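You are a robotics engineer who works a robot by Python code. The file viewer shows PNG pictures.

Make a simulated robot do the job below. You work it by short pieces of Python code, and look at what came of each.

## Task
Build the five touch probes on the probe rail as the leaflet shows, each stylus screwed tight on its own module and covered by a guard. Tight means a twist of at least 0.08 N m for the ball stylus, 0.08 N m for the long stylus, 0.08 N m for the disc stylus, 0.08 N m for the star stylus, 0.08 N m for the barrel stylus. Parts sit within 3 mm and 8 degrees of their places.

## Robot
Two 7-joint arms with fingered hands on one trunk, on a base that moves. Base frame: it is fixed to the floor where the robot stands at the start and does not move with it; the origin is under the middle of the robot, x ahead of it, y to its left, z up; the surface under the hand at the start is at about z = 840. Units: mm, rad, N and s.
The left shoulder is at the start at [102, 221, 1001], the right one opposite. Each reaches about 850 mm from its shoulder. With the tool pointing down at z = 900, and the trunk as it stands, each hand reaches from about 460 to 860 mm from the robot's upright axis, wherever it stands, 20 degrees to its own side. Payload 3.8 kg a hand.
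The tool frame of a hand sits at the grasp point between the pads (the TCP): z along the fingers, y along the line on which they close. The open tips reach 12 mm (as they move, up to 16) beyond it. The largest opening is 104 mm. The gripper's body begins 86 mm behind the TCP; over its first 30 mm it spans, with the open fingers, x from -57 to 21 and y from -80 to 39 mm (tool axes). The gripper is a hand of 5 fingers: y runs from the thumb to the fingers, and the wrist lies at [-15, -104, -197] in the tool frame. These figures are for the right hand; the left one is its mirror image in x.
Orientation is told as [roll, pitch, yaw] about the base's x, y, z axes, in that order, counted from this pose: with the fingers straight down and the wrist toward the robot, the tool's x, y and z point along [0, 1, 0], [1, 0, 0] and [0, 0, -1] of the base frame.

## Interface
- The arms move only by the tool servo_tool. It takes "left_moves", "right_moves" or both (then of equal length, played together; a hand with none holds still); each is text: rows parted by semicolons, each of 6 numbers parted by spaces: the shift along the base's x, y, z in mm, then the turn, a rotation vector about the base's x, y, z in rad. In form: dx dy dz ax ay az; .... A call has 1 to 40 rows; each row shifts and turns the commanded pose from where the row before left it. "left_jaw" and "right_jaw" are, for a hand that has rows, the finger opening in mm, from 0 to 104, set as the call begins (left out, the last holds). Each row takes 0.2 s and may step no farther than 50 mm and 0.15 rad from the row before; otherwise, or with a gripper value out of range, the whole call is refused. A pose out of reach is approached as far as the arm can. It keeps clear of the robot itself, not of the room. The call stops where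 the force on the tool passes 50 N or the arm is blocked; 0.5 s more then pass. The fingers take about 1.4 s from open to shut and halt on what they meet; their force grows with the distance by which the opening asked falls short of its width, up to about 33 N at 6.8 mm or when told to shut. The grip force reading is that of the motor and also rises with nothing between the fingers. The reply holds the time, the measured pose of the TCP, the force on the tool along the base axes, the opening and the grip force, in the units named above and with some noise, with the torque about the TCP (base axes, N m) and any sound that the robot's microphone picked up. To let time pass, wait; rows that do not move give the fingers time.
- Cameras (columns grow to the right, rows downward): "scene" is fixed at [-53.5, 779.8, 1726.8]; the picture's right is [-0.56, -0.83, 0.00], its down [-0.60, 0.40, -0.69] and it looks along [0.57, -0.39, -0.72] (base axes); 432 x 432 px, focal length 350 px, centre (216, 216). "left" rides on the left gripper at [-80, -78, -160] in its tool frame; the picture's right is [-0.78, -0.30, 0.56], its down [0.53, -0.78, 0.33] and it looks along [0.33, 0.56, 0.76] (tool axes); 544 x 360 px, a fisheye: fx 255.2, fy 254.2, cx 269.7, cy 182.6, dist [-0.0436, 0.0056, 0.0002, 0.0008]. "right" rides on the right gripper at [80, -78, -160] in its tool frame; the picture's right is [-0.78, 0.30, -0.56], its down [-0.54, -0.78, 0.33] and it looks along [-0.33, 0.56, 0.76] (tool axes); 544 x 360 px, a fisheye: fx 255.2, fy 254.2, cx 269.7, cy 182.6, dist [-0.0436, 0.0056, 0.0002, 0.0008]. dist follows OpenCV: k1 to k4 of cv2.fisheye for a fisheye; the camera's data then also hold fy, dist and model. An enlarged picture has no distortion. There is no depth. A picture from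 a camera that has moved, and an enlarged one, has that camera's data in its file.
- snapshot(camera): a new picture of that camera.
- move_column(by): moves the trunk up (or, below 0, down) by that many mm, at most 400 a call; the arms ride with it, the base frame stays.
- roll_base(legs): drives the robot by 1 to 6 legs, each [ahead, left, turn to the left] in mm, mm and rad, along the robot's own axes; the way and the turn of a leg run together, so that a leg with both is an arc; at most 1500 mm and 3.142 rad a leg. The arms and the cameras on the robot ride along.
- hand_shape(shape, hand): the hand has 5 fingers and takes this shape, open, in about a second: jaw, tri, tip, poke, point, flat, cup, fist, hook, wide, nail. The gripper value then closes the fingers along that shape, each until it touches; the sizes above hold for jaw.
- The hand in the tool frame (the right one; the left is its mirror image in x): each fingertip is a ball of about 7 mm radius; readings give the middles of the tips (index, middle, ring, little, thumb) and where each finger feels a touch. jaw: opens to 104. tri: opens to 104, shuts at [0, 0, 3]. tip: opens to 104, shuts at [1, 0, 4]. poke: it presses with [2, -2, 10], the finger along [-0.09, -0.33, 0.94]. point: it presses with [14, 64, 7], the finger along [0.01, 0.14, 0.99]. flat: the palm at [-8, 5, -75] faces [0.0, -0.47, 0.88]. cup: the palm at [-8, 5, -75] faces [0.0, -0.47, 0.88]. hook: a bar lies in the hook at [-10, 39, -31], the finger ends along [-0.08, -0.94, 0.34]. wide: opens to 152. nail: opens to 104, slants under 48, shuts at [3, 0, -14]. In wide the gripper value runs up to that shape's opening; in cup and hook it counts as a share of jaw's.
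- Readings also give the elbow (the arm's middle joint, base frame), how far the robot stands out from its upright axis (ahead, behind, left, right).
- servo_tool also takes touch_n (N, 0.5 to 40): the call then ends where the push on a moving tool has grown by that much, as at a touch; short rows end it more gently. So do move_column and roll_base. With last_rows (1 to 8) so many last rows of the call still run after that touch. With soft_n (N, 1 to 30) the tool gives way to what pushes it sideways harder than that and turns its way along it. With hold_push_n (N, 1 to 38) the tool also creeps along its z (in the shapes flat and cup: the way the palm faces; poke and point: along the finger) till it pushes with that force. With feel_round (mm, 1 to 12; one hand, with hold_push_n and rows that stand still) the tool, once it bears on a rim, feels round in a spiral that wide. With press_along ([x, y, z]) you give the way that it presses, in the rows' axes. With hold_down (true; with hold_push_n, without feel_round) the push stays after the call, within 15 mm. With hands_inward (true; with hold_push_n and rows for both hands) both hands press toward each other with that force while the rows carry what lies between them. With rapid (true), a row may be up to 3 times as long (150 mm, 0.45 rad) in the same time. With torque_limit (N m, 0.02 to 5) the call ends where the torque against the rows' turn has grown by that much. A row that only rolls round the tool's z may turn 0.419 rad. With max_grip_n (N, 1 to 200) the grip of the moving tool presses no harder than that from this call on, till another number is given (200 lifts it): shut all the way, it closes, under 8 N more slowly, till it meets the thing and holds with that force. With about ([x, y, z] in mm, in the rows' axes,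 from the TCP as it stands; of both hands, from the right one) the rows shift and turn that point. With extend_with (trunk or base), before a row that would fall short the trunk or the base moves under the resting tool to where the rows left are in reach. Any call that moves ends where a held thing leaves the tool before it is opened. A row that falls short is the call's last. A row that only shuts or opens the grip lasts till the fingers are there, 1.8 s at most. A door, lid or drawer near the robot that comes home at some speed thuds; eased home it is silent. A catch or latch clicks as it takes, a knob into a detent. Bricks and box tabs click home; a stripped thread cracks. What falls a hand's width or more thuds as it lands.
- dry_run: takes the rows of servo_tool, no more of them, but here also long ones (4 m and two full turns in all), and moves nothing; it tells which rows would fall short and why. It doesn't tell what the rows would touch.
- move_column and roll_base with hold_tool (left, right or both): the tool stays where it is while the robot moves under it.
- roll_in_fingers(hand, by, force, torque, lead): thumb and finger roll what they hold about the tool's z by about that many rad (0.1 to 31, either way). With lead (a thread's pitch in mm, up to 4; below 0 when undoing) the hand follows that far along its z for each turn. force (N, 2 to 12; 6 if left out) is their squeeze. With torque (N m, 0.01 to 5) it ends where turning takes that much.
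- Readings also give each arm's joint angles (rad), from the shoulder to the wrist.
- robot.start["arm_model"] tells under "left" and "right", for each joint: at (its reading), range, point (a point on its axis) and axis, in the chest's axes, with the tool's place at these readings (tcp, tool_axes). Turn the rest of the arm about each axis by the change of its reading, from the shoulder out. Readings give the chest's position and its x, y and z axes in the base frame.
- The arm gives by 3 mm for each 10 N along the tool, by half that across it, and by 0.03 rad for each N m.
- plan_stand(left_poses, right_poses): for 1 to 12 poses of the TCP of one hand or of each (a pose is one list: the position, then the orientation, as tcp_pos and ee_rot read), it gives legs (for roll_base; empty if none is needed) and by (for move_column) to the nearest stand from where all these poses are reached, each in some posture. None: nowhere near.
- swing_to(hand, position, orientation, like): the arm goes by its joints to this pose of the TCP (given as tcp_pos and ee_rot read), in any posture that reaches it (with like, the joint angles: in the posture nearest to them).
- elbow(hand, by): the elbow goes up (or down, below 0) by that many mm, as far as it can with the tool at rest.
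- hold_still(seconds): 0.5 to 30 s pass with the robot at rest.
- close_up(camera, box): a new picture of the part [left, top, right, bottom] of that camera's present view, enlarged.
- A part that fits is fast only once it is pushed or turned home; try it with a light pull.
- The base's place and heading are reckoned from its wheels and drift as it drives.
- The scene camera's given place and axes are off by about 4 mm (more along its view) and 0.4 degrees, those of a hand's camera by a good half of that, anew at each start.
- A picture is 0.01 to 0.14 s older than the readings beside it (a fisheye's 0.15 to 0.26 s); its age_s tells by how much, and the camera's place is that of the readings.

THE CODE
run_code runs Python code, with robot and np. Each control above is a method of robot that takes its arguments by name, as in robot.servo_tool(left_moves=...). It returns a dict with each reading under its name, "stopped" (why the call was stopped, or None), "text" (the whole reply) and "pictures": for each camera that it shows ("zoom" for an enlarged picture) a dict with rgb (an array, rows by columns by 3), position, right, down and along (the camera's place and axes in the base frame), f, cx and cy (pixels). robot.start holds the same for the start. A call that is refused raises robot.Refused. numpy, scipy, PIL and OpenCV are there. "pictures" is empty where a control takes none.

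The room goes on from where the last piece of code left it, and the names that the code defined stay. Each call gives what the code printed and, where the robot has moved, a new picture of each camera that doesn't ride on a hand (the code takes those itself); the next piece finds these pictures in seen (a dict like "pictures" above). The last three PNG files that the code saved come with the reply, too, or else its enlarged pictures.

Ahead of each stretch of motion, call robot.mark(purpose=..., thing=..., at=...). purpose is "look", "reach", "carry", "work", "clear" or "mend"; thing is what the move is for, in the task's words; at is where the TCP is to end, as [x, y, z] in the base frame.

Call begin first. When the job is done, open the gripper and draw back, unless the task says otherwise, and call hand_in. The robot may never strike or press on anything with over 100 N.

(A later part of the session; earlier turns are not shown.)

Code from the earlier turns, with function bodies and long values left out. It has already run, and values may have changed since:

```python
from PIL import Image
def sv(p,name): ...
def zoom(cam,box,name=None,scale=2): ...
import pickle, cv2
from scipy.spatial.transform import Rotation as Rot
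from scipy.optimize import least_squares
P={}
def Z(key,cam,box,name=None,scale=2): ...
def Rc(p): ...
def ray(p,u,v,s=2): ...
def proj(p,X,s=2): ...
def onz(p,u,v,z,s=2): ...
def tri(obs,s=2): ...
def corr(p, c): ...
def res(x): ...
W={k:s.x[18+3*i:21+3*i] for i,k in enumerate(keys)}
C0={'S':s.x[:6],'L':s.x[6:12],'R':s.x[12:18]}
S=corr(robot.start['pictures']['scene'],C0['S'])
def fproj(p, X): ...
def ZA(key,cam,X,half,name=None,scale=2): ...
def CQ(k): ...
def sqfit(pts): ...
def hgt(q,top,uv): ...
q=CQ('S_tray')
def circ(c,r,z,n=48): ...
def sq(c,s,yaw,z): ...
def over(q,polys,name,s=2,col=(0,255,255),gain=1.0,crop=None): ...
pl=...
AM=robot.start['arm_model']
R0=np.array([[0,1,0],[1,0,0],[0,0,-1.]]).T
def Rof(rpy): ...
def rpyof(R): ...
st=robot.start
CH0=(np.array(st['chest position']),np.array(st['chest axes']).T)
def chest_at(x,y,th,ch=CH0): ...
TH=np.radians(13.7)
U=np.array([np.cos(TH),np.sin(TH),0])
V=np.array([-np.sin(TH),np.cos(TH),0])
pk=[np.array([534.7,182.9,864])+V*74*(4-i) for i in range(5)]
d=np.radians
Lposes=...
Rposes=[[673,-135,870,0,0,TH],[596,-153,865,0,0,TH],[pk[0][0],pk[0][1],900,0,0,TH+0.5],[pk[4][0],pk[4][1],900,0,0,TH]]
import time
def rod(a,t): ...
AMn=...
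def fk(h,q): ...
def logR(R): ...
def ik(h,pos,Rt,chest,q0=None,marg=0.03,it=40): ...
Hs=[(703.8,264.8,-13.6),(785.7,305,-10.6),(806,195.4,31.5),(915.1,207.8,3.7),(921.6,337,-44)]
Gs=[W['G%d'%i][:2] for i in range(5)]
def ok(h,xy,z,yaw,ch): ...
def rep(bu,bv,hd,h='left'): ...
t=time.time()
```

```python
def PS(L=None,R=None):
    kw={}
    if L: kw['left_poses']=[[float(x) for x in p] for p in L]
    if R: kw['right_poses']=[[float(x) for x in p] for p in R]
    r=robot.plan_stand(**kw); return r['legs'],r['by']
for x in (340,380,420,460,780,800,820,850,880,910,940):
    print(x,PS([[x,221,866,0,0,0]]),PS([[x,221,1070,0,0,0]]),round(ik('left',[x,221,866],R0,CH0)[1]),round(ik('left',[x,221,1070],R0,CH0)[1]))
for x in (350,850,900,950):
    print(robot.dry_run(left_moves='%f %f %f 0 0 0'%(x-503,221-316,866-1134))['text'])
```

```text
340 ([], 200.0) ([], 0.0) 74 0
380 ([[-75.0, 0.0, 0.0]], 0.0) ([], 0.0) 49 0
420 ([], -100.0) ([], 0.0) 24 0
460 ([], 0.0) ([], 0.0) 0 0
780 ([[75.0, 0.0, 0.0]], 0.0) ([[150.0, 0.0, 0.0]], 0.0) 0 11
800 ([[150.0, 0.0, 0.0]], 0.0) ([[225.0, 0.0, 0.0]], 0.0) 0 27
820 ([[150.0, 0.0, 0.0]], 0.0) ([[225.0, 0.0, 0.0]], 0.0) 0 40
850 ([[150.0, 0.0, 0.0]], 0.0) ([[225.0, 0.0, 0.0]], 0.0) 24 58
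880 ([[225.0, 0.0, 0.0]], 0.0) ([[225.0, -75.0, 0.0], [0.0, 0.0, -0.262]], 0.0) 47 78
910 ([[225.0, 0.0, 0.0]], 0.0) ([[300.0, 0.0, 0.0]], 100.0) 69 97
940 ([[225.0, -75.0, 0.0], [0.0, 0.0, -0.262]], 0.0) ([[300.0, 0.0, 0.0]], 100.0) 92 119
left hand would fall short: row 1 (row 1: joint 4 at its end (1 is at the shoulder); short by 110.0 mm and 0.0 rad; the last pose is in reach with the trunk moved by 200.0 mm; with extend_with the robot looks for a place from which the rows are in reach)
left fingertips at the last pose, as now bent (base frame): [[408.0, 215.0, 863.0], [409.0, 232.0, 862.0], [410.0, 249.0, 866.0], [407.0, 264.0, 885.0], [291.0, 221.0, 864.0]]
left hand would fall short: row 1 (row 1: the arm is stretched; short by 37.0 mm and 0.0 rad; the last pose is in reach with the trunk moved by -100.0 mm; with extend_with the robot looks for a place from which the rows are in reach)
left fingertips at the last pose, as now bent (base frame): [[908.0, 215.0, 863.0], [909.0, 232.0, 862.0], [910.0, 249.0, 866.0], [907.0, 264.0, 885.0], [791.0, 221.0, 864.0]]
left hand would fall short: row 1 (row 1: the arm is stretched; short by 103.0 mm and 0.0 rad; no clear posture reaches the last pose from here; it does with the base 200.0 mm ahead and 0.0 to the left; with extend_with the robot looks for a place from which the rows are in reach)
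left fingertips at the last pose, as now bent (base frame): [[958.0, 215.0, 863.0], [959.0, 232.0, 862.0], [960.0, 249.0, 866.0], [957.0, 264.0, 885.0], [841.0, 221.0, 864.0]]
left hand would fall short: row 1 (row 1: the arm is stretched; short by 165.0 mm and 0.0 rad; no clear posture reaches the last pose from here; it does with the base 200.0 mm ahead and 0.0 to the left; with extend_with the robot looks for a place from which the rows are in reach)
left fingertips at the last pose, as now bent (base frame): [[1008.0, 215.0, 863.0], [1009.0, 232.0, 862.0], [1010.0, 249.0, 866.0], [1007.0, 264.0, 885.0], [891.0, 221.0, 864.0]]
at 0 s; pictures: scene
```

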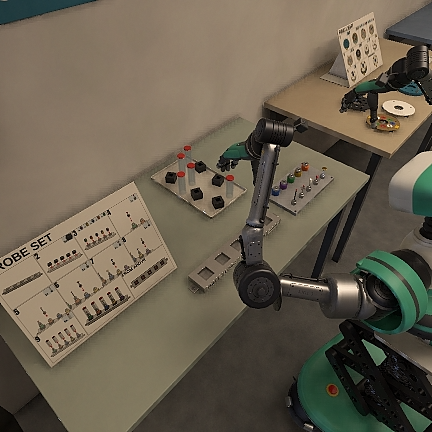

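```python
robot.mark(purpose='reach',thing='holder',at=[704,265,866])
r=robot.hand_shape(shape='tri',hand='left'); print(r['text'])
LT=np.array(r['left_tcp_pos'])
ZA('S_lh','scene',LT+[0,0,60],42,'a.png')
p=robot.snapshot(camera='left')['pictures']['left']; P['L_full']=p
Image.fromarray(p['rgb']).resize((1088,720),Image.LANCZOS).save('b.png')
Z('L_lh','left',[130,110,350,330],'c.png')
```

```text
time: 0.9
left_tcp_pos: [503.1, 316.2, 1133.7]
left_ee_rot: [0.0, 0.001, -0.001]
left_ft_force: [-0.2, -0.9, 0.1]
left_ft_torque: [0.0, 0.0, 0.04]
left_finger_gap: 102.0
left_grasp_force: 0.0
left_shape: tri
left_fingertips: [[-7.3, 58.0, 2.9], [8.8, 59.4, 3.7], [24.9, -8.6, -49.8], [36.9, -9.4, -55.4], [0.1, -59.3, 1.9]]
left_joint angles: [2.131, 1.021, -0.784, 1.686, 1.389, -2.011, 0.539]
left_elbow: [262.5, 460.2, 1058.1]
right_tcp_pos: [504.4, -121.6, 1170.1]
right_ee_rot: [-0.001, 0.002, -0.001]
right_ft_force: [0.4, -0.3, 0.3]
right_ft_torque: [0.0, 0.01, 0.03]
right_finger_gap: 103.6
right_grasp_force: 0.0
right_shape: jaw
right_fingertips: [[5.9, 57.7, 2.9], [-10.3, 58.9, 3.2], [-28.0, 58.3, -0.4], [-43.3, 57.1, -18.8], [0.0, -59.2, 2.2]]
right_joint angles: [2.409, 0.579, -1.052, 1.573, -1.698, 2.009, -2.206]
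right_elbow: [321.7, -361.4, 1142.3]
trunk travel left (down, up): [-100.0, 356.0]
robot x, y, heading: [1.4, -2.5, -0.005]
stands out: [580.0, 316.0, 536.0, 438.0]
chest position: [64.1, 0.7, 1014.3]
chest axes: [[0.9459, 0.0, -0.3246], [0.0, 1.0, 0.0], [0.3246, 0.0, 0.9459]]
at 1 s; pictures: scene, a.png, b.png, c.png
```

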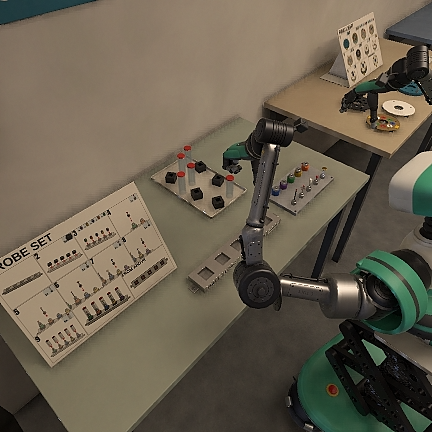

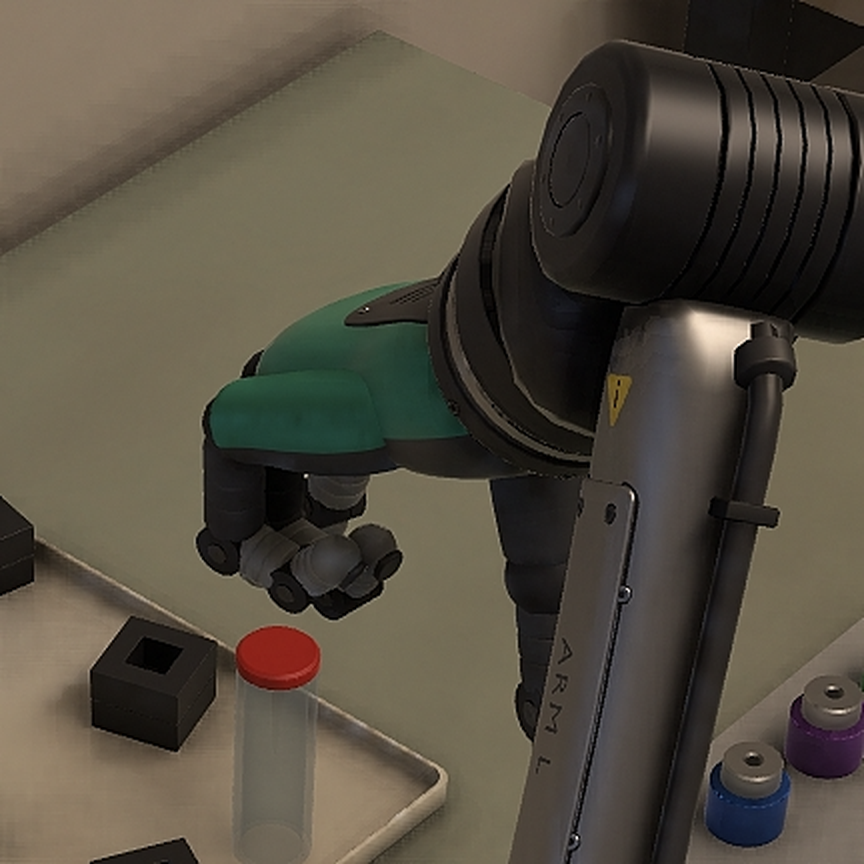

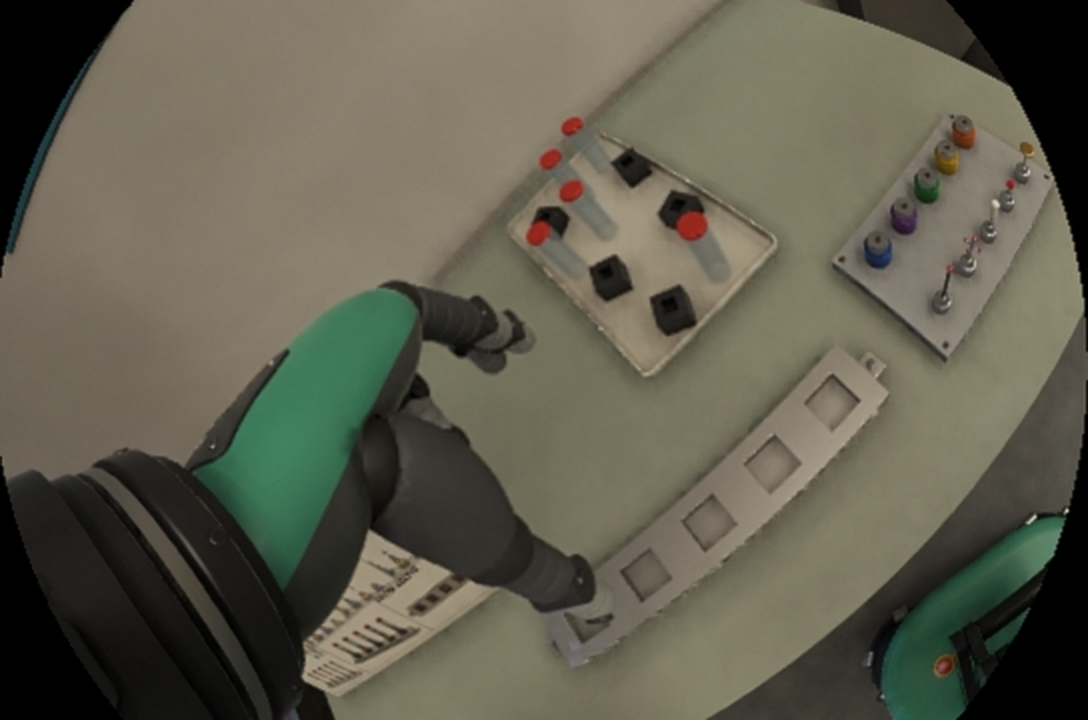

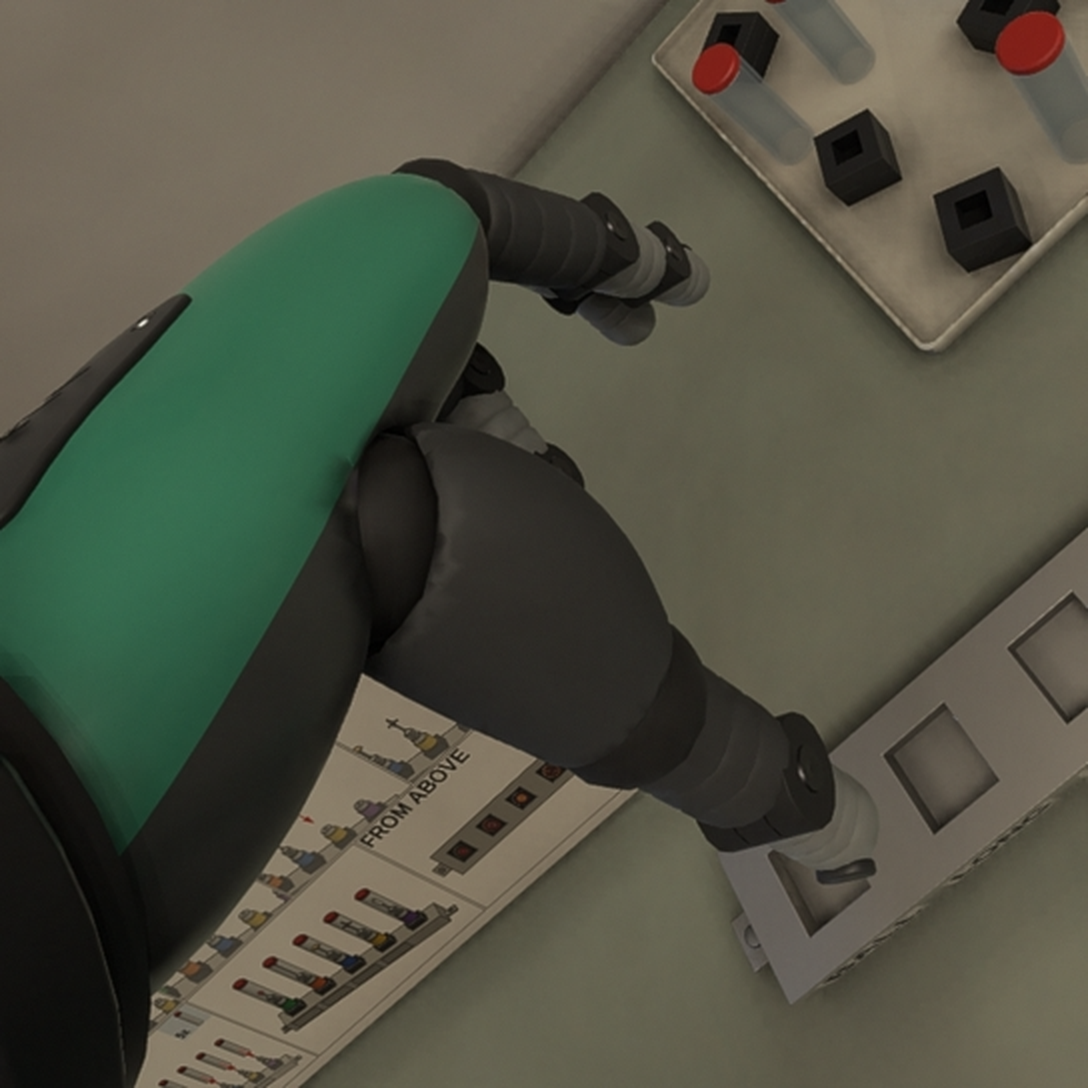

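```python
RT=np.array(r['right_tcp_pos']); RR=Rof(r['right_ee_rot'])
ZA('S_rh','scene',RT+[0,0,50],36,'a.png')
Z('R_rh','right',[200,110,420,330],'b.png')
```

```text
at 1 s; pictures: a.png, b.png
```

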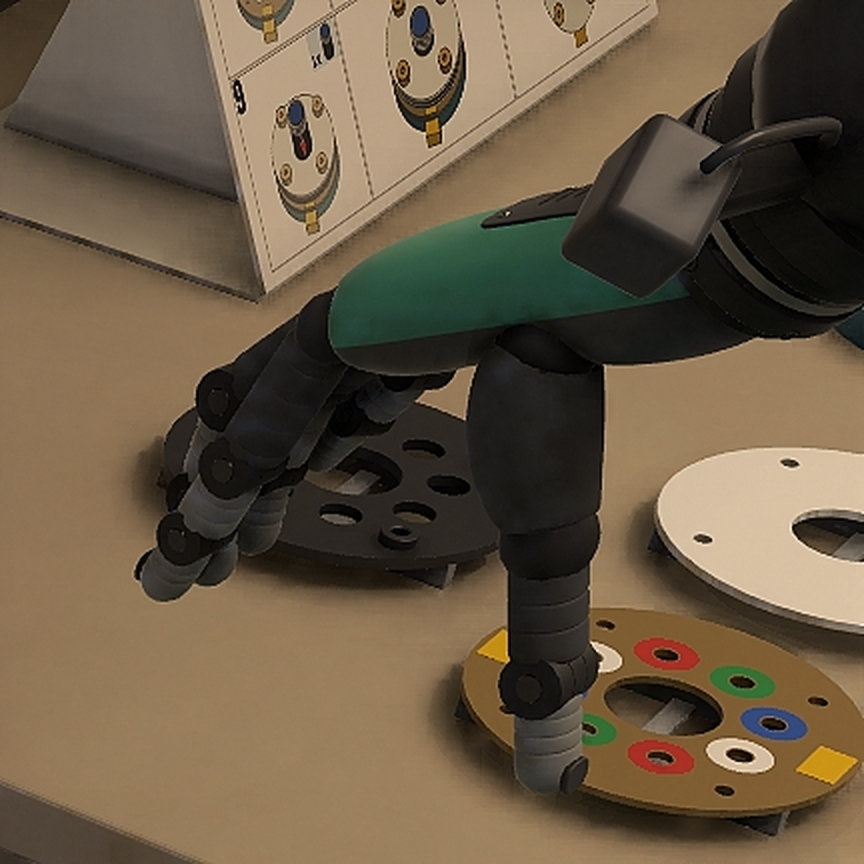

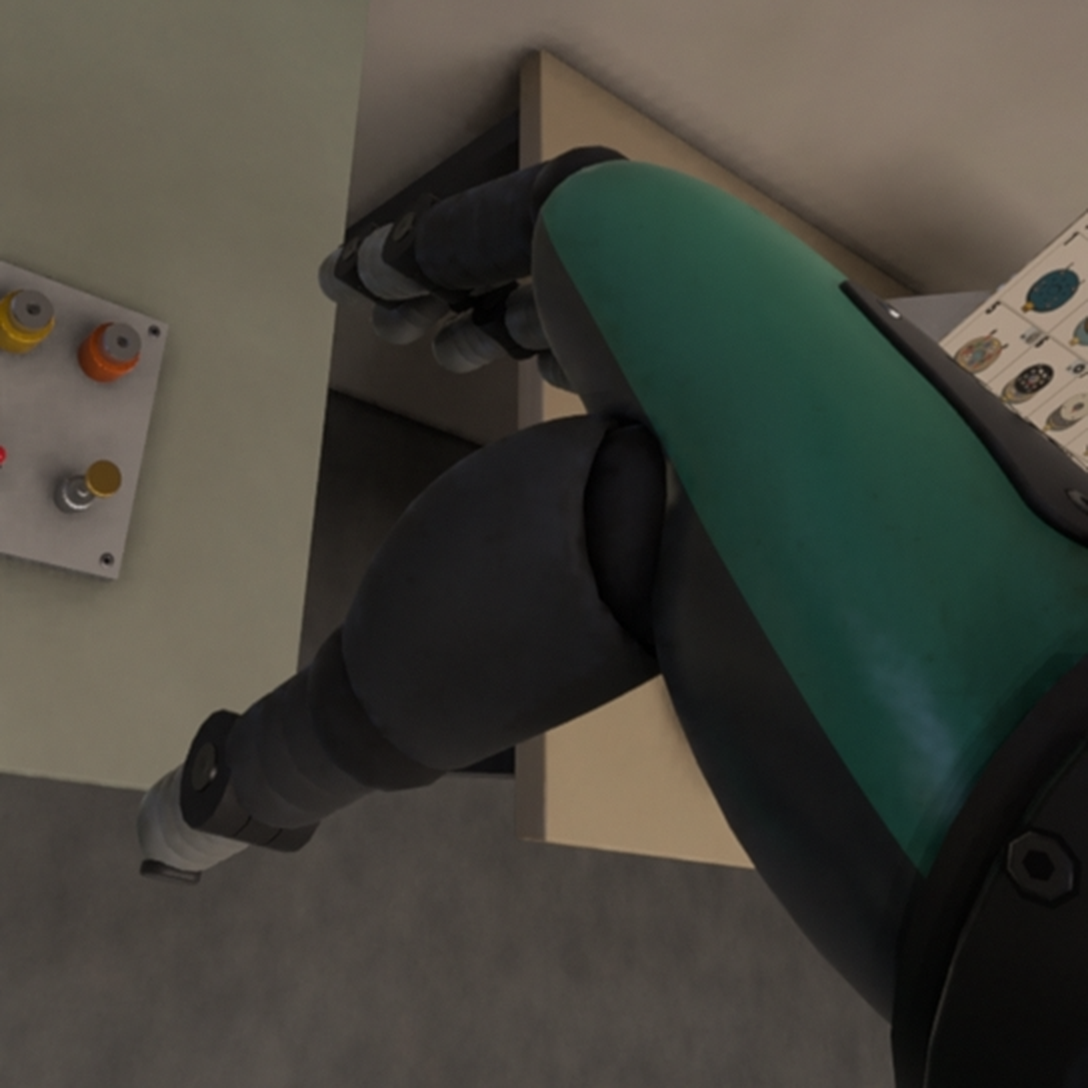

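```python
a,b=CQ('S_rh'),CQ('R_rh')
for nm,(s_,r_) in dict(th_tip=((547,763),(183,833)),th_IPcap=((524,690),(204,768)),th_IP=((548,686),(252,785)),th_MCP=((549,548),(385,712)),th_meta=((536,440),(505,600)),th_cmc=((540,350),(630,530)),ix_tip=((165,575),(346,273)),ix_DIPcap=((179,540),(348,257)),ix_PIPcap=((222,468),(402,228)),ix_MCP=((325,330),(590,205))).items():
    X,e=tri([(a,*s_),(b,*r_)]); print(nm,((X-RT)@RR).round(1),np.round(e,1))
print('mm per px scene',np.linalg.norm(RT-a['position'])/a['f']/2)
a=CQ('S_lh'); LR=Rof(r['left_ee_rot'])
def toolray(q,uv,axis,val,T,R):
    o=(q['position']-T)@R; dd=ray(q,*uv)@R; return (o+dd*(val-o[axis])/dd[axis]).round(0)
for nm,uv,x in [('little tip',(330,562),37),('ring tip',(372,548),25),('l PIP cap',(216,550),55),('l PIP cap',(216,550),50),('l DIP cap',(288,592),48),('l MCP',(235,420),45)]:
    print(nm,toolray(a,uv,0,x,LT,LR))
b=CQ('L_lh')
for nm,uv,x in [('ring PIP',(480,370),20),('ring DIP',(560,470),20)]: print(nm,toolray(b,uv,0,x,LT,LR))
print('leaflet top right',tri([(S,135*2,180*2),(S,135*2+1,180*2)])[0]*0, )
d1=ray(S,135,180,1); o=S['position']; t=(382-o@V)/(d1@V); X=o+t*d1; print(X,X@U)
```

```text
th_tip [  0.9 -59.6   1.5] [0.6 0.6]
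th_IPcap [ 11.3 -52.8 -18.9] [0.3 0.3]
th_IP [  0.7 -51.9 -16.1] [0.1 0.1]
th_MCP [  3.8 -42.1 -49.7] [0.3 0.3]
th_meta [  8.5 -31.8 -74.6] [0.3 0.3]
th_cmc [ 14.8 -29.6 -97.9] [0.2 0.2]
ix_tip [ 8.5 58.8  1.4] [0.5 0.5]
ix_DIPcap [ 16.   51.4 -13.4] [0.4 0.4]
ix_PIPcap [ 18.9  43.1 -38.2] [0.1 0.1]
ix_MCP [ 10.6  31.3 -77.9] [0.5 0.5]
mm per px scene 0.28643040214249843
little tip [ 37.  -6. -50.]
ring tip [ 25.  -7. -50.]
l PIP cap [ 55.  17. -47.]
l PIP cap [ 50.  24. -40.]
l DIP cap [ 48.  -4. -44.]
l MCP [ 45.  24. -77.]
ring PIP [ 20.  35. -41.]
ring DIP [ 20.  16. -24.]
leaflet top right [-0.  0.  0.]
[ 673.31654269  557.32338236 1120.52221771] 786.1555311656831
at 1 s; pictures: none, as the robot has not moved
```

```python
def handpts(op,shape='tri'):
    t=op/2+7; f=(t-7)/52.
    ch=[[((-14,-30,-98),14),((-8.5,-25-7*f,-75),19),((-4,-29-13*f,-49),14),((-1,-20-32*f,-16),11),((0,-t,2),9)],
        [((-11,31,-78),12),((-10,44+1*f,-39),10.5),((-8,23+29*f,-12),9),((-7.3,t,3),8)],
        [((30,28,-78),12),((29,32,-37),10.5),((27,8,-28),9.5),((25,-8.6,-50),8)],
        [((47,22,-80),12),((45,26,-42),10.5),((41,3,-38),9),((37,-9,-55),8)],
        [((-11,28,-85),13),((45,20,-85),13)],[((-8,-10,-100),16),((42,-10,-100),16)],[((-5,-45,-118),18),((38,-45,-118),18)]]
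    if shape=='tri': ch.append([((10,33,-76),12),((9,50+3*f,-40),10.5),((9,27+31*f,-13),9),((8.8,t,4),8)])
    else: ch.append([((10,33,-76),12),((10,36,-33),10.5),((10,10,-25),9.5),((10,-8,-46),8)])
    o=[]
    for c in ch:
        for (a,ra),(b,rb) in zip(c[:-1],c[1:]):
            for s_ in np.linspace(0,1,6): o.append(np.r_[np.array(a)*(1-s_)+np.array(b)*s_,ra*(1-s_)+rb*s_])
    return np.array(o)
def Rtool(yaw,tilt=0):
    # tilt>0: upper hand leans to tool +x
    return Rof([0,0,d(yaw)])@Rot.from_euler('y',-d(tilt)).as_matrix()
def clear(pos,R,op,cyls,shape='tri'):
    h=handpts(op,shape); X=h[:,:3]@R.T+pos; out=[]
    for c,rad,top in cyls:
        dr=np.maximum(np.linalg.norm(X[:,:2]-c[:2],axis=1)-rad,0); dz=np.maximum(X[:,2]-top,0)
        out.append((np.hypot(dr,dz)-h[:,3]).min())
    return np.array(out),(X[:,2]-h[:,3]).min()
print((Rtool(0,20)@[0,0,-50]).round(1))
GC=[(np.array(g),15,935) for g in Gs]
for i,H in enumerate(Hs):
    for k in (-2,-1,0,1,2):
        if abs(H[2]+90*k)>150: continue
        print('H%d'%i,round(H[2]+90*k),[(tl,int(clear(np.array([H[0],H[1],869]),Rtool(H[2]+90*k,tl),52,GC)[0].min())) for tl in (-25,-15,0,15,25)])
```

```text
[ 0.  17.1 47. ]
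H0 -104 [(-25, 6), (-15, 2), (0, -3), (15, -11), (25, -11)]
H0 -14 [(-25, -11), (-15, 0), (0, 19), (15, 26), (25, 26)]
H0 76 [(-25, -7), (-15, -5), (0, 2), (15, 13), (25, 13)]
H1 -101 [(-25, 18), (-15, 14), (0, 6), (15, -11), (25, -13)]
H1 -11 [(-25, -1), (-15, -7), (0, -9), (15, -11), (25, -12)]
H1 79 [(-25, -11), (-15, -11), (0, 5), (15, 12), (25, 12)]
H2 -148 [(-25, 9), (-15, 14), (0, 22), (15, 31), (25, 33)]
H2 -58 [(-25, 1), (-15, 13), (0, 32), (15, 17), (25, 6)]
H2 32 [(-25, 38), (-15, 35), (0, 27), (15, 21), (25, 15)]
H2 122 [(-25, 20), (-15, 19), (0, 9), (15, 2), (25, -2)]
H3 -86 [(-25, 14), (-15, 7), (0, -3), (15, -7), (25, -7)]
H3 4 [(-25, -3), (-15, -7), (0, -10), (15, -12), (25, -13)]
H3 94 [(-25, -11), (-15, -4), (0, 4), (15, 9), (25, 10)]
H4 -134 [(-25, -1), (-15, -10), (0, -11), (15, -11), (25, -12)]
H4 -44 [(-25, -11), (-15, -11), (0, -2), (15, 5), (25, 5)]
H4 46 [(-25, -19), (-15, -13), (0, 5), (15, 19), (25, 9)]
H4 136 [(-25, 10), (-15, 11), (0, 9), (15, -4), (25, -13)]
at 1 s; pictures: none, as the robot has not moved
```

```python
def ikm(h,pos,R,ch,seeds,marg=0.1):
    best=None
    for q0 in seeds:
        q,n,el=ik(h,pos,R,ch,q0,marg,it=30)
        if best is None or n<best[1]: best=(q,n,el)
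        if n<0.5: break
    return best
seeds=[AMn['left']['at'],[1.2,0.8,-0.6,1.3,0.8,-1.4,0.3],[1.8,0.6,-1.5,0.8,1.8,-1.0,0.0]]
def wd(pos,R,ch):
    sh=ch[0]+ch[1]@np.array([39.6,221,0]); return np.linalg.norm(np.array(pos)+R@[15,-104,-197]-sh)
def feas(pos,R,ch,lo=255,hi=607):
    w=wd(pos,R,ch)
    if w<lo or w>hi: return False
    return ikm('left',pos,R,ch,seeds[:2])[1]<0.5
Hopt={0:[(-13.6,0)],1:[(79.4,15),(-100.6,-15)],2:[(31.5,0),(-58.5,0)],3:[(93.7,15),(-86.3,-25)],4:[(46,15)]}
def rep(bu,bv,hd):
    b=U*bu+V*bv; ch=chest_at(b[0],b[1],d(hd)); s='u%d v%d h%d | '%(bu,bv,hd)
    for i in (1,3,4): s+='H%d:'%i+','.join('%d'%y for y,tl in Hopt[i] if feas([*Hs[i][:2],870],Rtool(y,tl),ch) and feas([*Hs[i][:2],975],Rtool(y,tl),ch))+' '
    s+='| G4:'+','.join('%d'%y for y in (-15,15,45) if feas([*Gs[4],925],Rtool(y),ch) and feas([*Gs[4],1025],Rtool(y),ch))
    s+=' G3:'+','.join('%d'%y for y in (-15,15,45) if feas([*Gs[3],925],Rtool(y),ch) and feas([*Gs[3],1025],Rtool(y),ch))+' |'
    for i in range(5): s+=' p%d:'%i+','.join('%d'%y for y in (-76.3,-46,-16,13.7,44,103.7) if feas([*pk[i][:2],878],Rtool(y),ch) and feas([*pk[i][:2],1070],Rtool(y),ch))
    print(s)
t=time.time()
for hd in (0,-15,-30):
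    th=d(hd-13.7); off=np.array([102*np.cos(th)-221*np.sin(th),102*np.sin(th)+221*np.cos(th)])
    for su in (310,340,370):
        for sv in (-60,0,60): rep(su-off[0],sv-off[1],hd)
print(time.time()-t)
q=CQ('R_rail'); print('pocket depth',hgt(q,onz(q,315,449,864),(343,476)),hgt(q,onz(q,720,576,864),(733,596)))
q=CQ('S_rail'); print('pocket depth',hgt(q,onz(q,198,550,864),(198,575)),hgt(q,onz(q,188,741,864),(188,772)))
```

```text
u158 v-250 h0 | H1:79 H3:93 H4:46 | G4: G3: | p0:-16,13,44,103 p1:-46,-16,13,44,103 p2:-46,-16,13,44,103 p3:-76,-46,-16 p4:-76,-46
u158 v-190 h0 | H1:79,-100 H3:93 H4:46 | G4: G3:15 | p0:-46,-16,13,44,103 p1:-46,-16,13,44,103 p2:-76,-46,-16 p3:-76,-46 p4:-76
u158 v-130 h0 | H1:79,-100 H3:93,-86 H4:46 | G4: G3:15 | p0:-46,-16,13,44,103 p1:-76,-46,-16,13 p2:-76,-46 p3:-76,-46 p4:-76
u188 v-250 h0 | H1:79,-100 H3:93,-86 H4:46 | G4:15,45 G3:15,45 | p0:-16,13,44,103 p1:-46,-16,13,103 p2:-46,-16 p3:-76,-46 p4:-76,-46
u188 v-190 h0 | H1:79,-100 H3:93,-86 H4:46 | G4:15,45 G3:-15,15,45 | p0:-46,-16,13,103 p1:-46,-16 p2:-76,-46 p3:-76,-46 p4:-76
u188 v-130 h0 | H1:79,-100 H3:93,-86 H4:46 | G4:15,45 G3:-15,15,45 | p0:-46,-16,103 p1:-46 p2:-76,-46 p3:-76 p4:
u218 v-250 h0 | H1:79,-100 H3:93,-86 H4:46 | G4:-15,15,45 G3:-15,15,45 | p0:-16,13,103 p1:-46,-16,103 p2:-46 p3:-46 p4:-76
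u218 v-190 h0 | H1:79,-100 H3:93,-86 H4:46 | G4:-15,15,45 G3:-15,15,45 | p0:-46,-16,103 p1:-46 p2:-46 p3:-76,-46 p4:
u218 v-130 h0 | H1:79,-100 H3:93,-86 H4:46 | G4:-15,15,45 G3:-15,15,45 | p0:-46 p1:-46 p2:-76,-46 p3:-76 p4:
u114 v-204 h-15 | H1:79 H3:93 H4:46 | G4: G3: | p0:-16,13,103 p1:-46,-16 p2:-46 p3:-76,-46 p4:-76,-46
u114 v-144 h-15 | H1:79,-100 H3:93 H4:46 | G4: G3:15,45 | p0:-46,-16 p1:-46 p2:-76,-46 p3:-76,-46 p4:-76
u114 v-84 h-15 | H1:79,-100 H3:93,-86 H4:46 | G4: G3:15 | p0:-46 p1:-76,-46 p2:-76,-46 p3:-76,-46 p4:-76
u144 v-204 h-15 | H1:79 H3:93,-86 H4:46 | G4:15,45 G3:15,45 | p0:-16 p1:-46 p2: p3:-76 p4:-76
u144 v-144 h-15 | H1:79,-100 H3:93,-86 H4:46 | G4:15,45 G3:-15,15,45 | p0: p1: p2: p3:-76 p4:-76
u144 v-84 h-15 | H1:-100 H3:93,-86 H4:46 | G4:15,45 G3:-15,15,45 | p0: p1: p2:-76 p3:-76 p4:
u174 v-204 h-15 | H1:79,-100 H3:93,-86 H4:46 | G4:-15,15,45 G3:-15,15,45 | p0: p1: p2: p3: p4:
u174 v-144 h-15 | H1:79,-100 H3:93,-86 H4:46 | G4:-15,15,45 G3:-15,15,45 | p0: p1: p2: p3: p4:
u174 v-84 h-15 | H1:79,-100 H3:93,-86 H4:46 | G4:-15,15,45 G3:-15,15,45 | p0: p1: p2: p3:-76 p4:
u83 v-149 h-30 | H1:79 H3:93 H4:46 | G4: G3: | p0: p1: p2: p3: p4:
u83 v-89 h-30 | H1:79,-100 H3:93 H4:46 | G4: G3:15,45 | p0: p1: p2: p3: p4:-76
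u83 v-29 h-30 | H1:79,-100 H3:93,-86 H4:46 | G4: G3:15 | p0: p1: p2: p3:-76 p4:-76
u113 v-149 h-30 | H1:79,-100 H3:93,-86 H4:46 | G4:15,45 G3:15,45 | p0: p1: p2: p3: p4:
u113 v-89 h-30 | H1:79,-100 H3:93,-86 H4:46 | G4:15,45 G3:-15,15,45 | p0: p1: p2: p3: p4:
u113 v-29 h-30 | H1:79,-100 H3:93,-86 H4:46 | G4:15,45 G3:-15,15,45 | p0: p1: p2: p3: p4:
u143 v-149 h-30 | H1:79,-100 H3:-86 H4:46 | G4:-15,15,45 G3:-15,15,45 | p0: p1: p2: p3: p4:
u143 v-89 h-30 | H1:79,-100 H3:93,-86 H4:46 | G4:-15,15,45 G3:-15,15,45 | p0: p1: p2: p3: p4:
u143 v-29 h-30 | H1:79,-100 H3:93,-86 H4:46 | G4:-15,15,45 G3:-15,15,45 | p0: p1: p2: p3: p4:
13.53718113899231
pocket depth (np.float64(852.0), np.float64(1.2)) (np.float64(852.8), np.float64(1.7))
pocket depth (np.float64(848.6), np.float64(1.0)) (np.float64(844.3), np.float64(1.4))
at 1 s; pictures: none, as the robot has not moved
```

```python
p=robot.snapshot(camera='right')['pictures']['right']; P['R_full']=p
Image.fromarray((255*(p['rgb']/255.)**0.7).astype('uint8')).resize((1088,720),Image.LANCZOS).save('a.png')
q=CQ('S_all')
def uv_(X): return np.round([X@U,X@V,X[2]],0)
print('corner',uv_(onz(q,692,155,840)))
print('leg bottoms',uv_(onz(q,597,392,0)), 'other leg dir',[uv_(onz(q,543,435,z)) for z in (0,100,200)],[uv_(onz(q,600,250,z)) for z in (400,500,600,700)])
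print('base left edge',[onz(q,u,v,150).round(0) for u,v in [(610,590),(500,690),(460,780),(500,850)]])
Z('S_base','scene',[270,260,432,422],'b.png')
Z('L_base','left',[425,240,544,359],'c.png')
```

```text
corner [ 414. -447.  840.]
leg bottoms [ 468. -678.    0.] other leg dir [array([ 496., -498.,    0.]), array([ 475., -425.,  100.]), array([ 454., -351.,  200.])] [array([ 556., -655.,  400.]), array([ 524., -547.,  500.]), array([ 492., -440.,  600.]), array([ 460., -332.,  700.])]
base left edge [array([ 251., -132.,  150.]), array([232., 142., 150.]), array([168., 284., 150.]), array([ 67., 299., 150.])]
at 1 s; pictures: a.png, b.png, c.png
```

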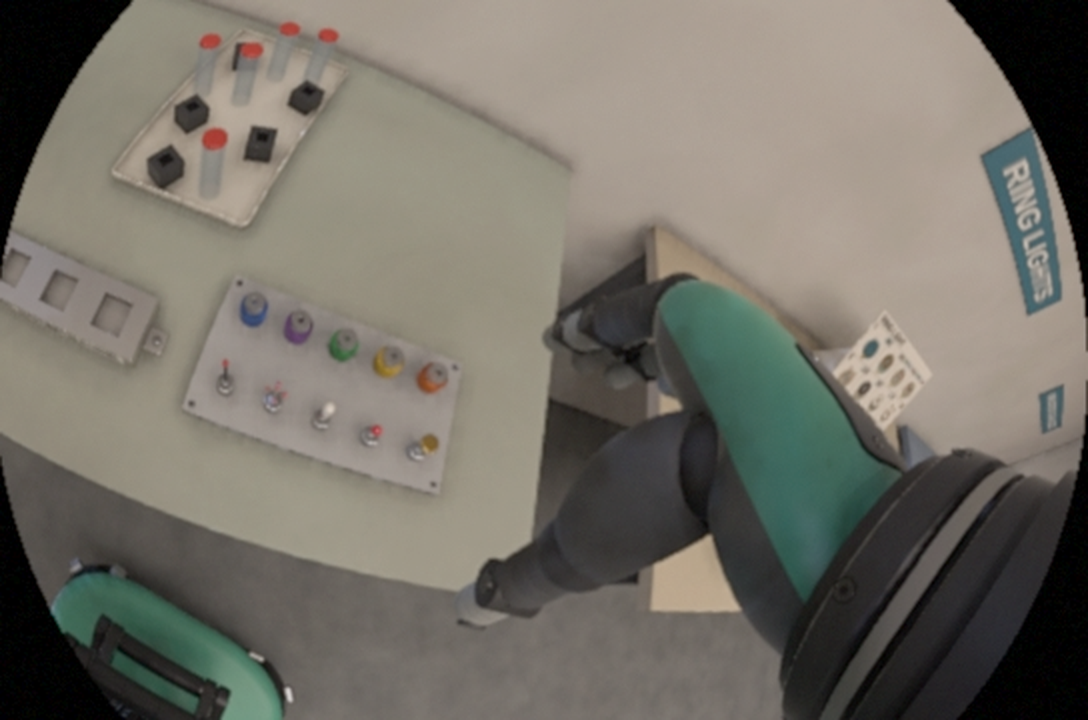

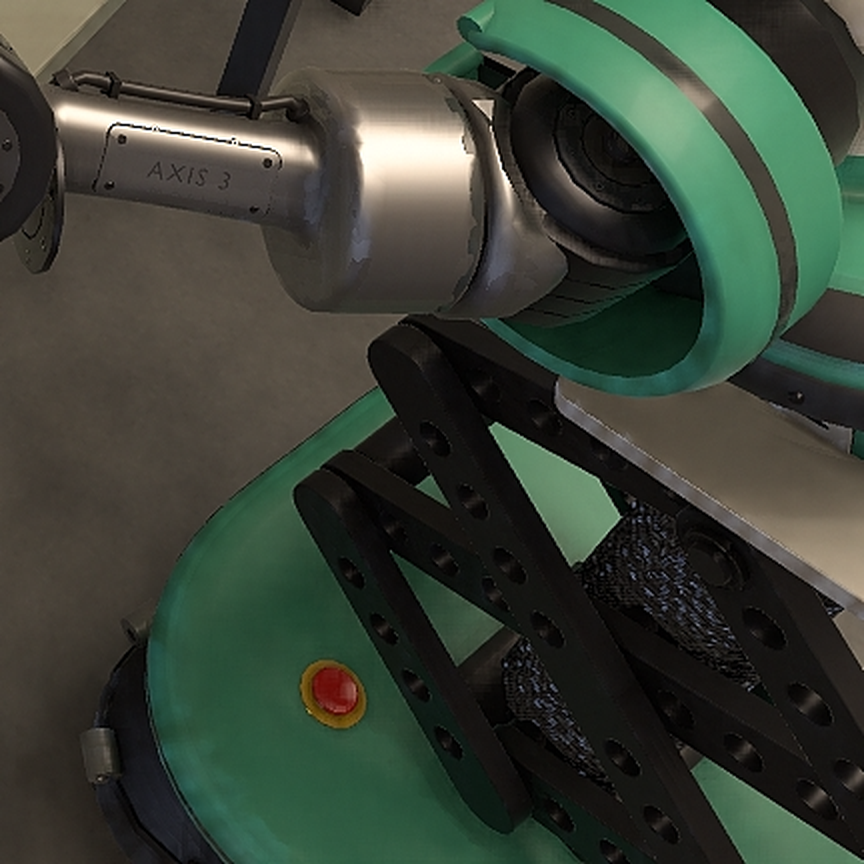

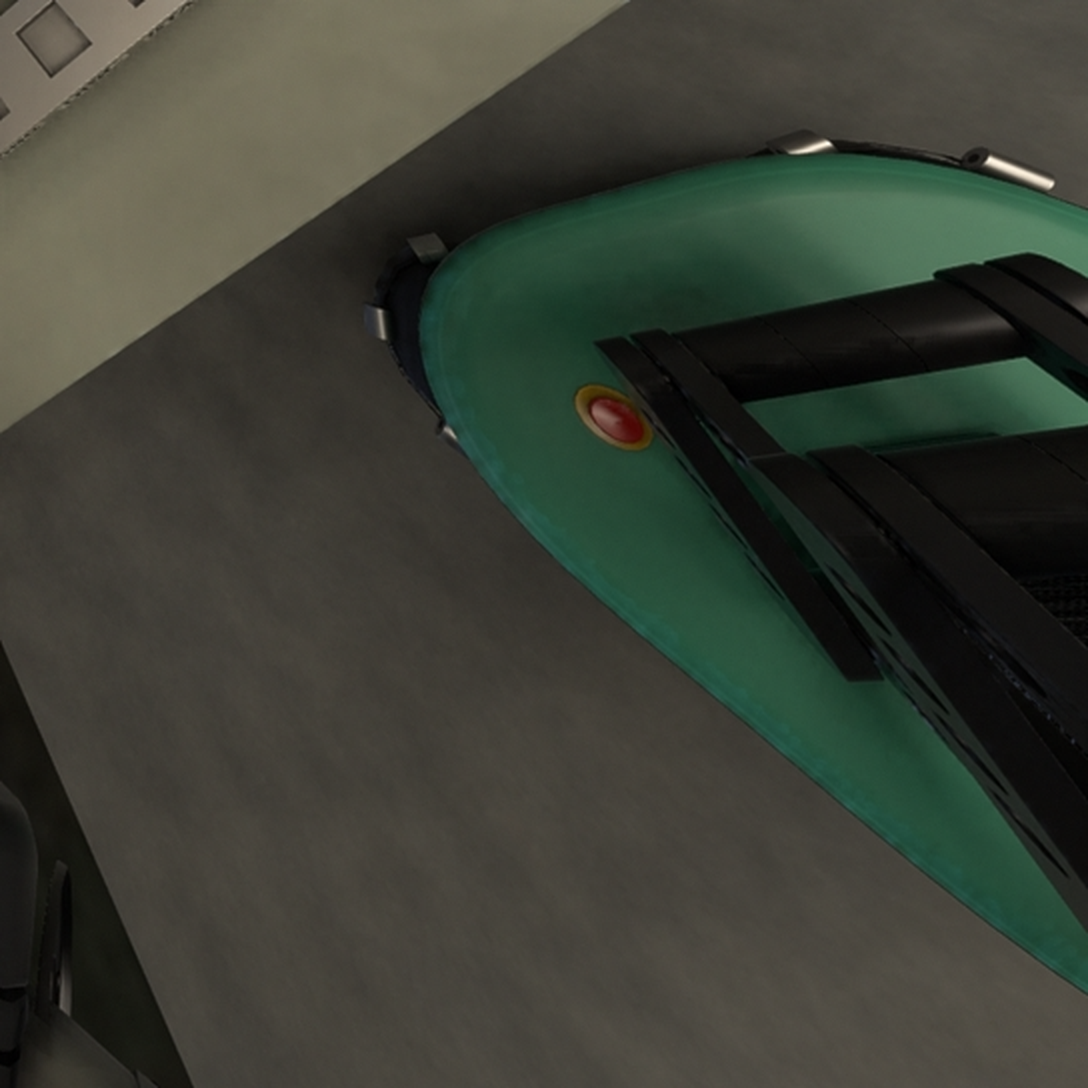

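```python
def PSat(bu,bv,hd,pos,R):
    b=U*bu+V*bv; Rz=Rot.from_euler('z',d(hd)).as_matrix()
    p=Rz.T@(np.array(pos)-b); l,by=PS([[*p,*rpyof(Rz.T@R)]])
    return l==[] and by==0
def rep2(bu,bv,hd):
    b=U*bu+V*bv; ch=chest_at(b[0],b[1],d(hd)); s='u%d v%d h%d | '%(bu,bv,hd)
    def f(pos,R):
        return '%s%s(%d)'%('m' if ikm('left',pos,R,ch,seeds)[1]<0.5 else '-','p' if PSat(bu,bv,hd,pos,R) else '-',wd(pos,R,ch))
    for i in range(5):
        for y,tl in Hopt[i]: s+=' H%d@%d:'%(i,y)+f([*Hs[i][:2],870],Rtool(y,tl))+f([*Hs[i][:2],975],Rtool(y,tl))
    s+='\n    '
    for i,y,tl in [(0,13.7,0),(0,13.7,15),(0,103.7,15),(1,13.7,15),(1,103.7,15),(2,13.7,15),(2,103.7,15),(2,-76.3,15),(3,-76.3,0),(4,-76.3,0)]:
        s+=' p%d@%d/%d:'%(i,y,tl)+f([*pk[i][:2],876],Rtool(y,tl))
    print(s)
t=time.time()
rep2(160,-220,0); rep2(180,-200,8); rep2(160,-160,0)
print(time.time()-t)
```

```text
u160 v-220 h0 |  H0@-13:mp(398)mp(428) H1@79:mp(431)mp(456) H1@-100:m-(592)m-(612) H2@31:mp(419)mp(448) H2@-58:m-(521)m-(544) H3@93:m-(552)m-(572) H3@-86:m-(593)m-(611) H4@46:m-(561)m-(580)
     p0@13/0:mp(423) p0@13/15:mp(469) p0@103/15:mp(334) p1@13/15:mp(400) p1@103/15:mp(278) p2@13/15:-p(333) p2@103/15:--(231) p2@-76/15:mp(462) p3@-76/0:mp(377) p4@-76/0:mp(331)
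u180 v-200 h8 |  H0@-13:mp(390)mp(420) H1@79:mp(434)mp(459) H1@-100:m-(584)m-(604) H2@31:mp(428)mp(456) H2@-58:m-(521)m-(544) H3@93:m-(567)m-(587) H3@-86:m-(593)m-(612) H4@46:m-(560)m-(580)
     p0@13/0:mp(391) p0@13/15:mp(435) p0@103/15:mp(309) p1@13/15:mp(368) p1@103/15:-p(258) p2@13/15:mp(304) p2@103/15:--(220) p2@-76/15:mp(441) p3@-76/0:mp(358) p4@-76/0:mp(318)
u160 v-160 h0 |  H0@-13:mp(375)mp(407) H1@79:mp(425)mp(451) H1@-100:m-(569)m-(590) H2@31:mp(422)mp(451) H2@-58:m-(509)m-(533) H3@93:m-(564)m-(583) H3@-86:m-(583)m-(601) H4@46:m-(549)m-(569)
     p0@13/0:mp(369) p0@13/15:mp(413) p0@103/15:mp(288) p1@13/15:-p(346) p1@103/15:--(239) p2@13/15:-p(282) p2@103/15:--(205) p2@-76/15:mp(422) p3@-76/0:mp(339) p4@-76/0:mp(302)
21.92384624481201
at 1 s; pictures: scene
```

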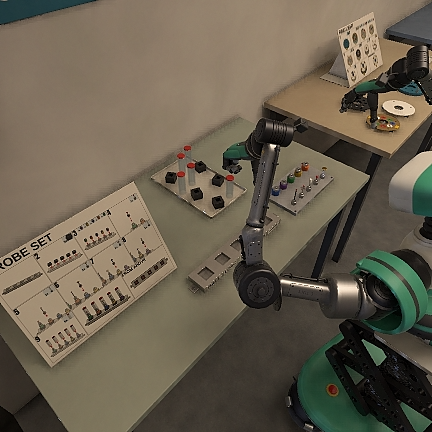

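```python
a,b=CQ('S_base'),CQ('L_base')
for s_,l_ in [((133,628),(425,247)),((100,755),(377,320)),((335,690),(612,418)),((312,480),(612,345))]:
    X,e=tri([(a,*s_),(b,*l_)]); print(X.round(0),np.round(e,1))
print([onz(b,u,v,200).round(0) for u,v in [(450,255),(600,192),(800,152)]])
print([onz(b,u,v,100).round(0) for u,v in [(810,135),(975,152)]])
Z('S_leg','scene',[290,150,400,290],'a.png')
a=CQ('S_all')
for uv in [(607,238),(628,232),(532,430),(555,436)]:
    dd=ray(a,*uv); o=a['position']; print(uv,[uv_(o+dd*((u0-o@U)/(dd@U))) for u0 in (430,450,470)])
```

```text
[217. 184. 149.] [4. 4.]
[161. 278. 160.] [0.2 0.2]
[ 83. 141. 272.] [0.7 0.7]
[175. 120. 430.] [1.8 1.8]
[array([211., 166., 200.]), array([229.,   2., 200.]), array([ 218., -156.,  200.])]
[array([ 211., -210.,  100.]), array([ 165., -294.,  100.])]
(607, 238) [array([ 430., -245.,  807.]), array([ 450., -312.,  746.]), array([ 470., -380.,  685.])]
(628, 232) [array([ 430., -332.,  757.]), array([ 450., -405.,  692.]), array([ 470., -479.,  628.])]
(532, 430) [array([ 430., -200.,  400.]), array([ 450., -265.,  312.]), array([ 470., -330.,  223.])]
(555, 436) [array([ 430., -342.,  230.]), array([ 450., -416.,  131.]), array([ 470., -490.,   31.])]
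at 1 s; pictures: a.png
```

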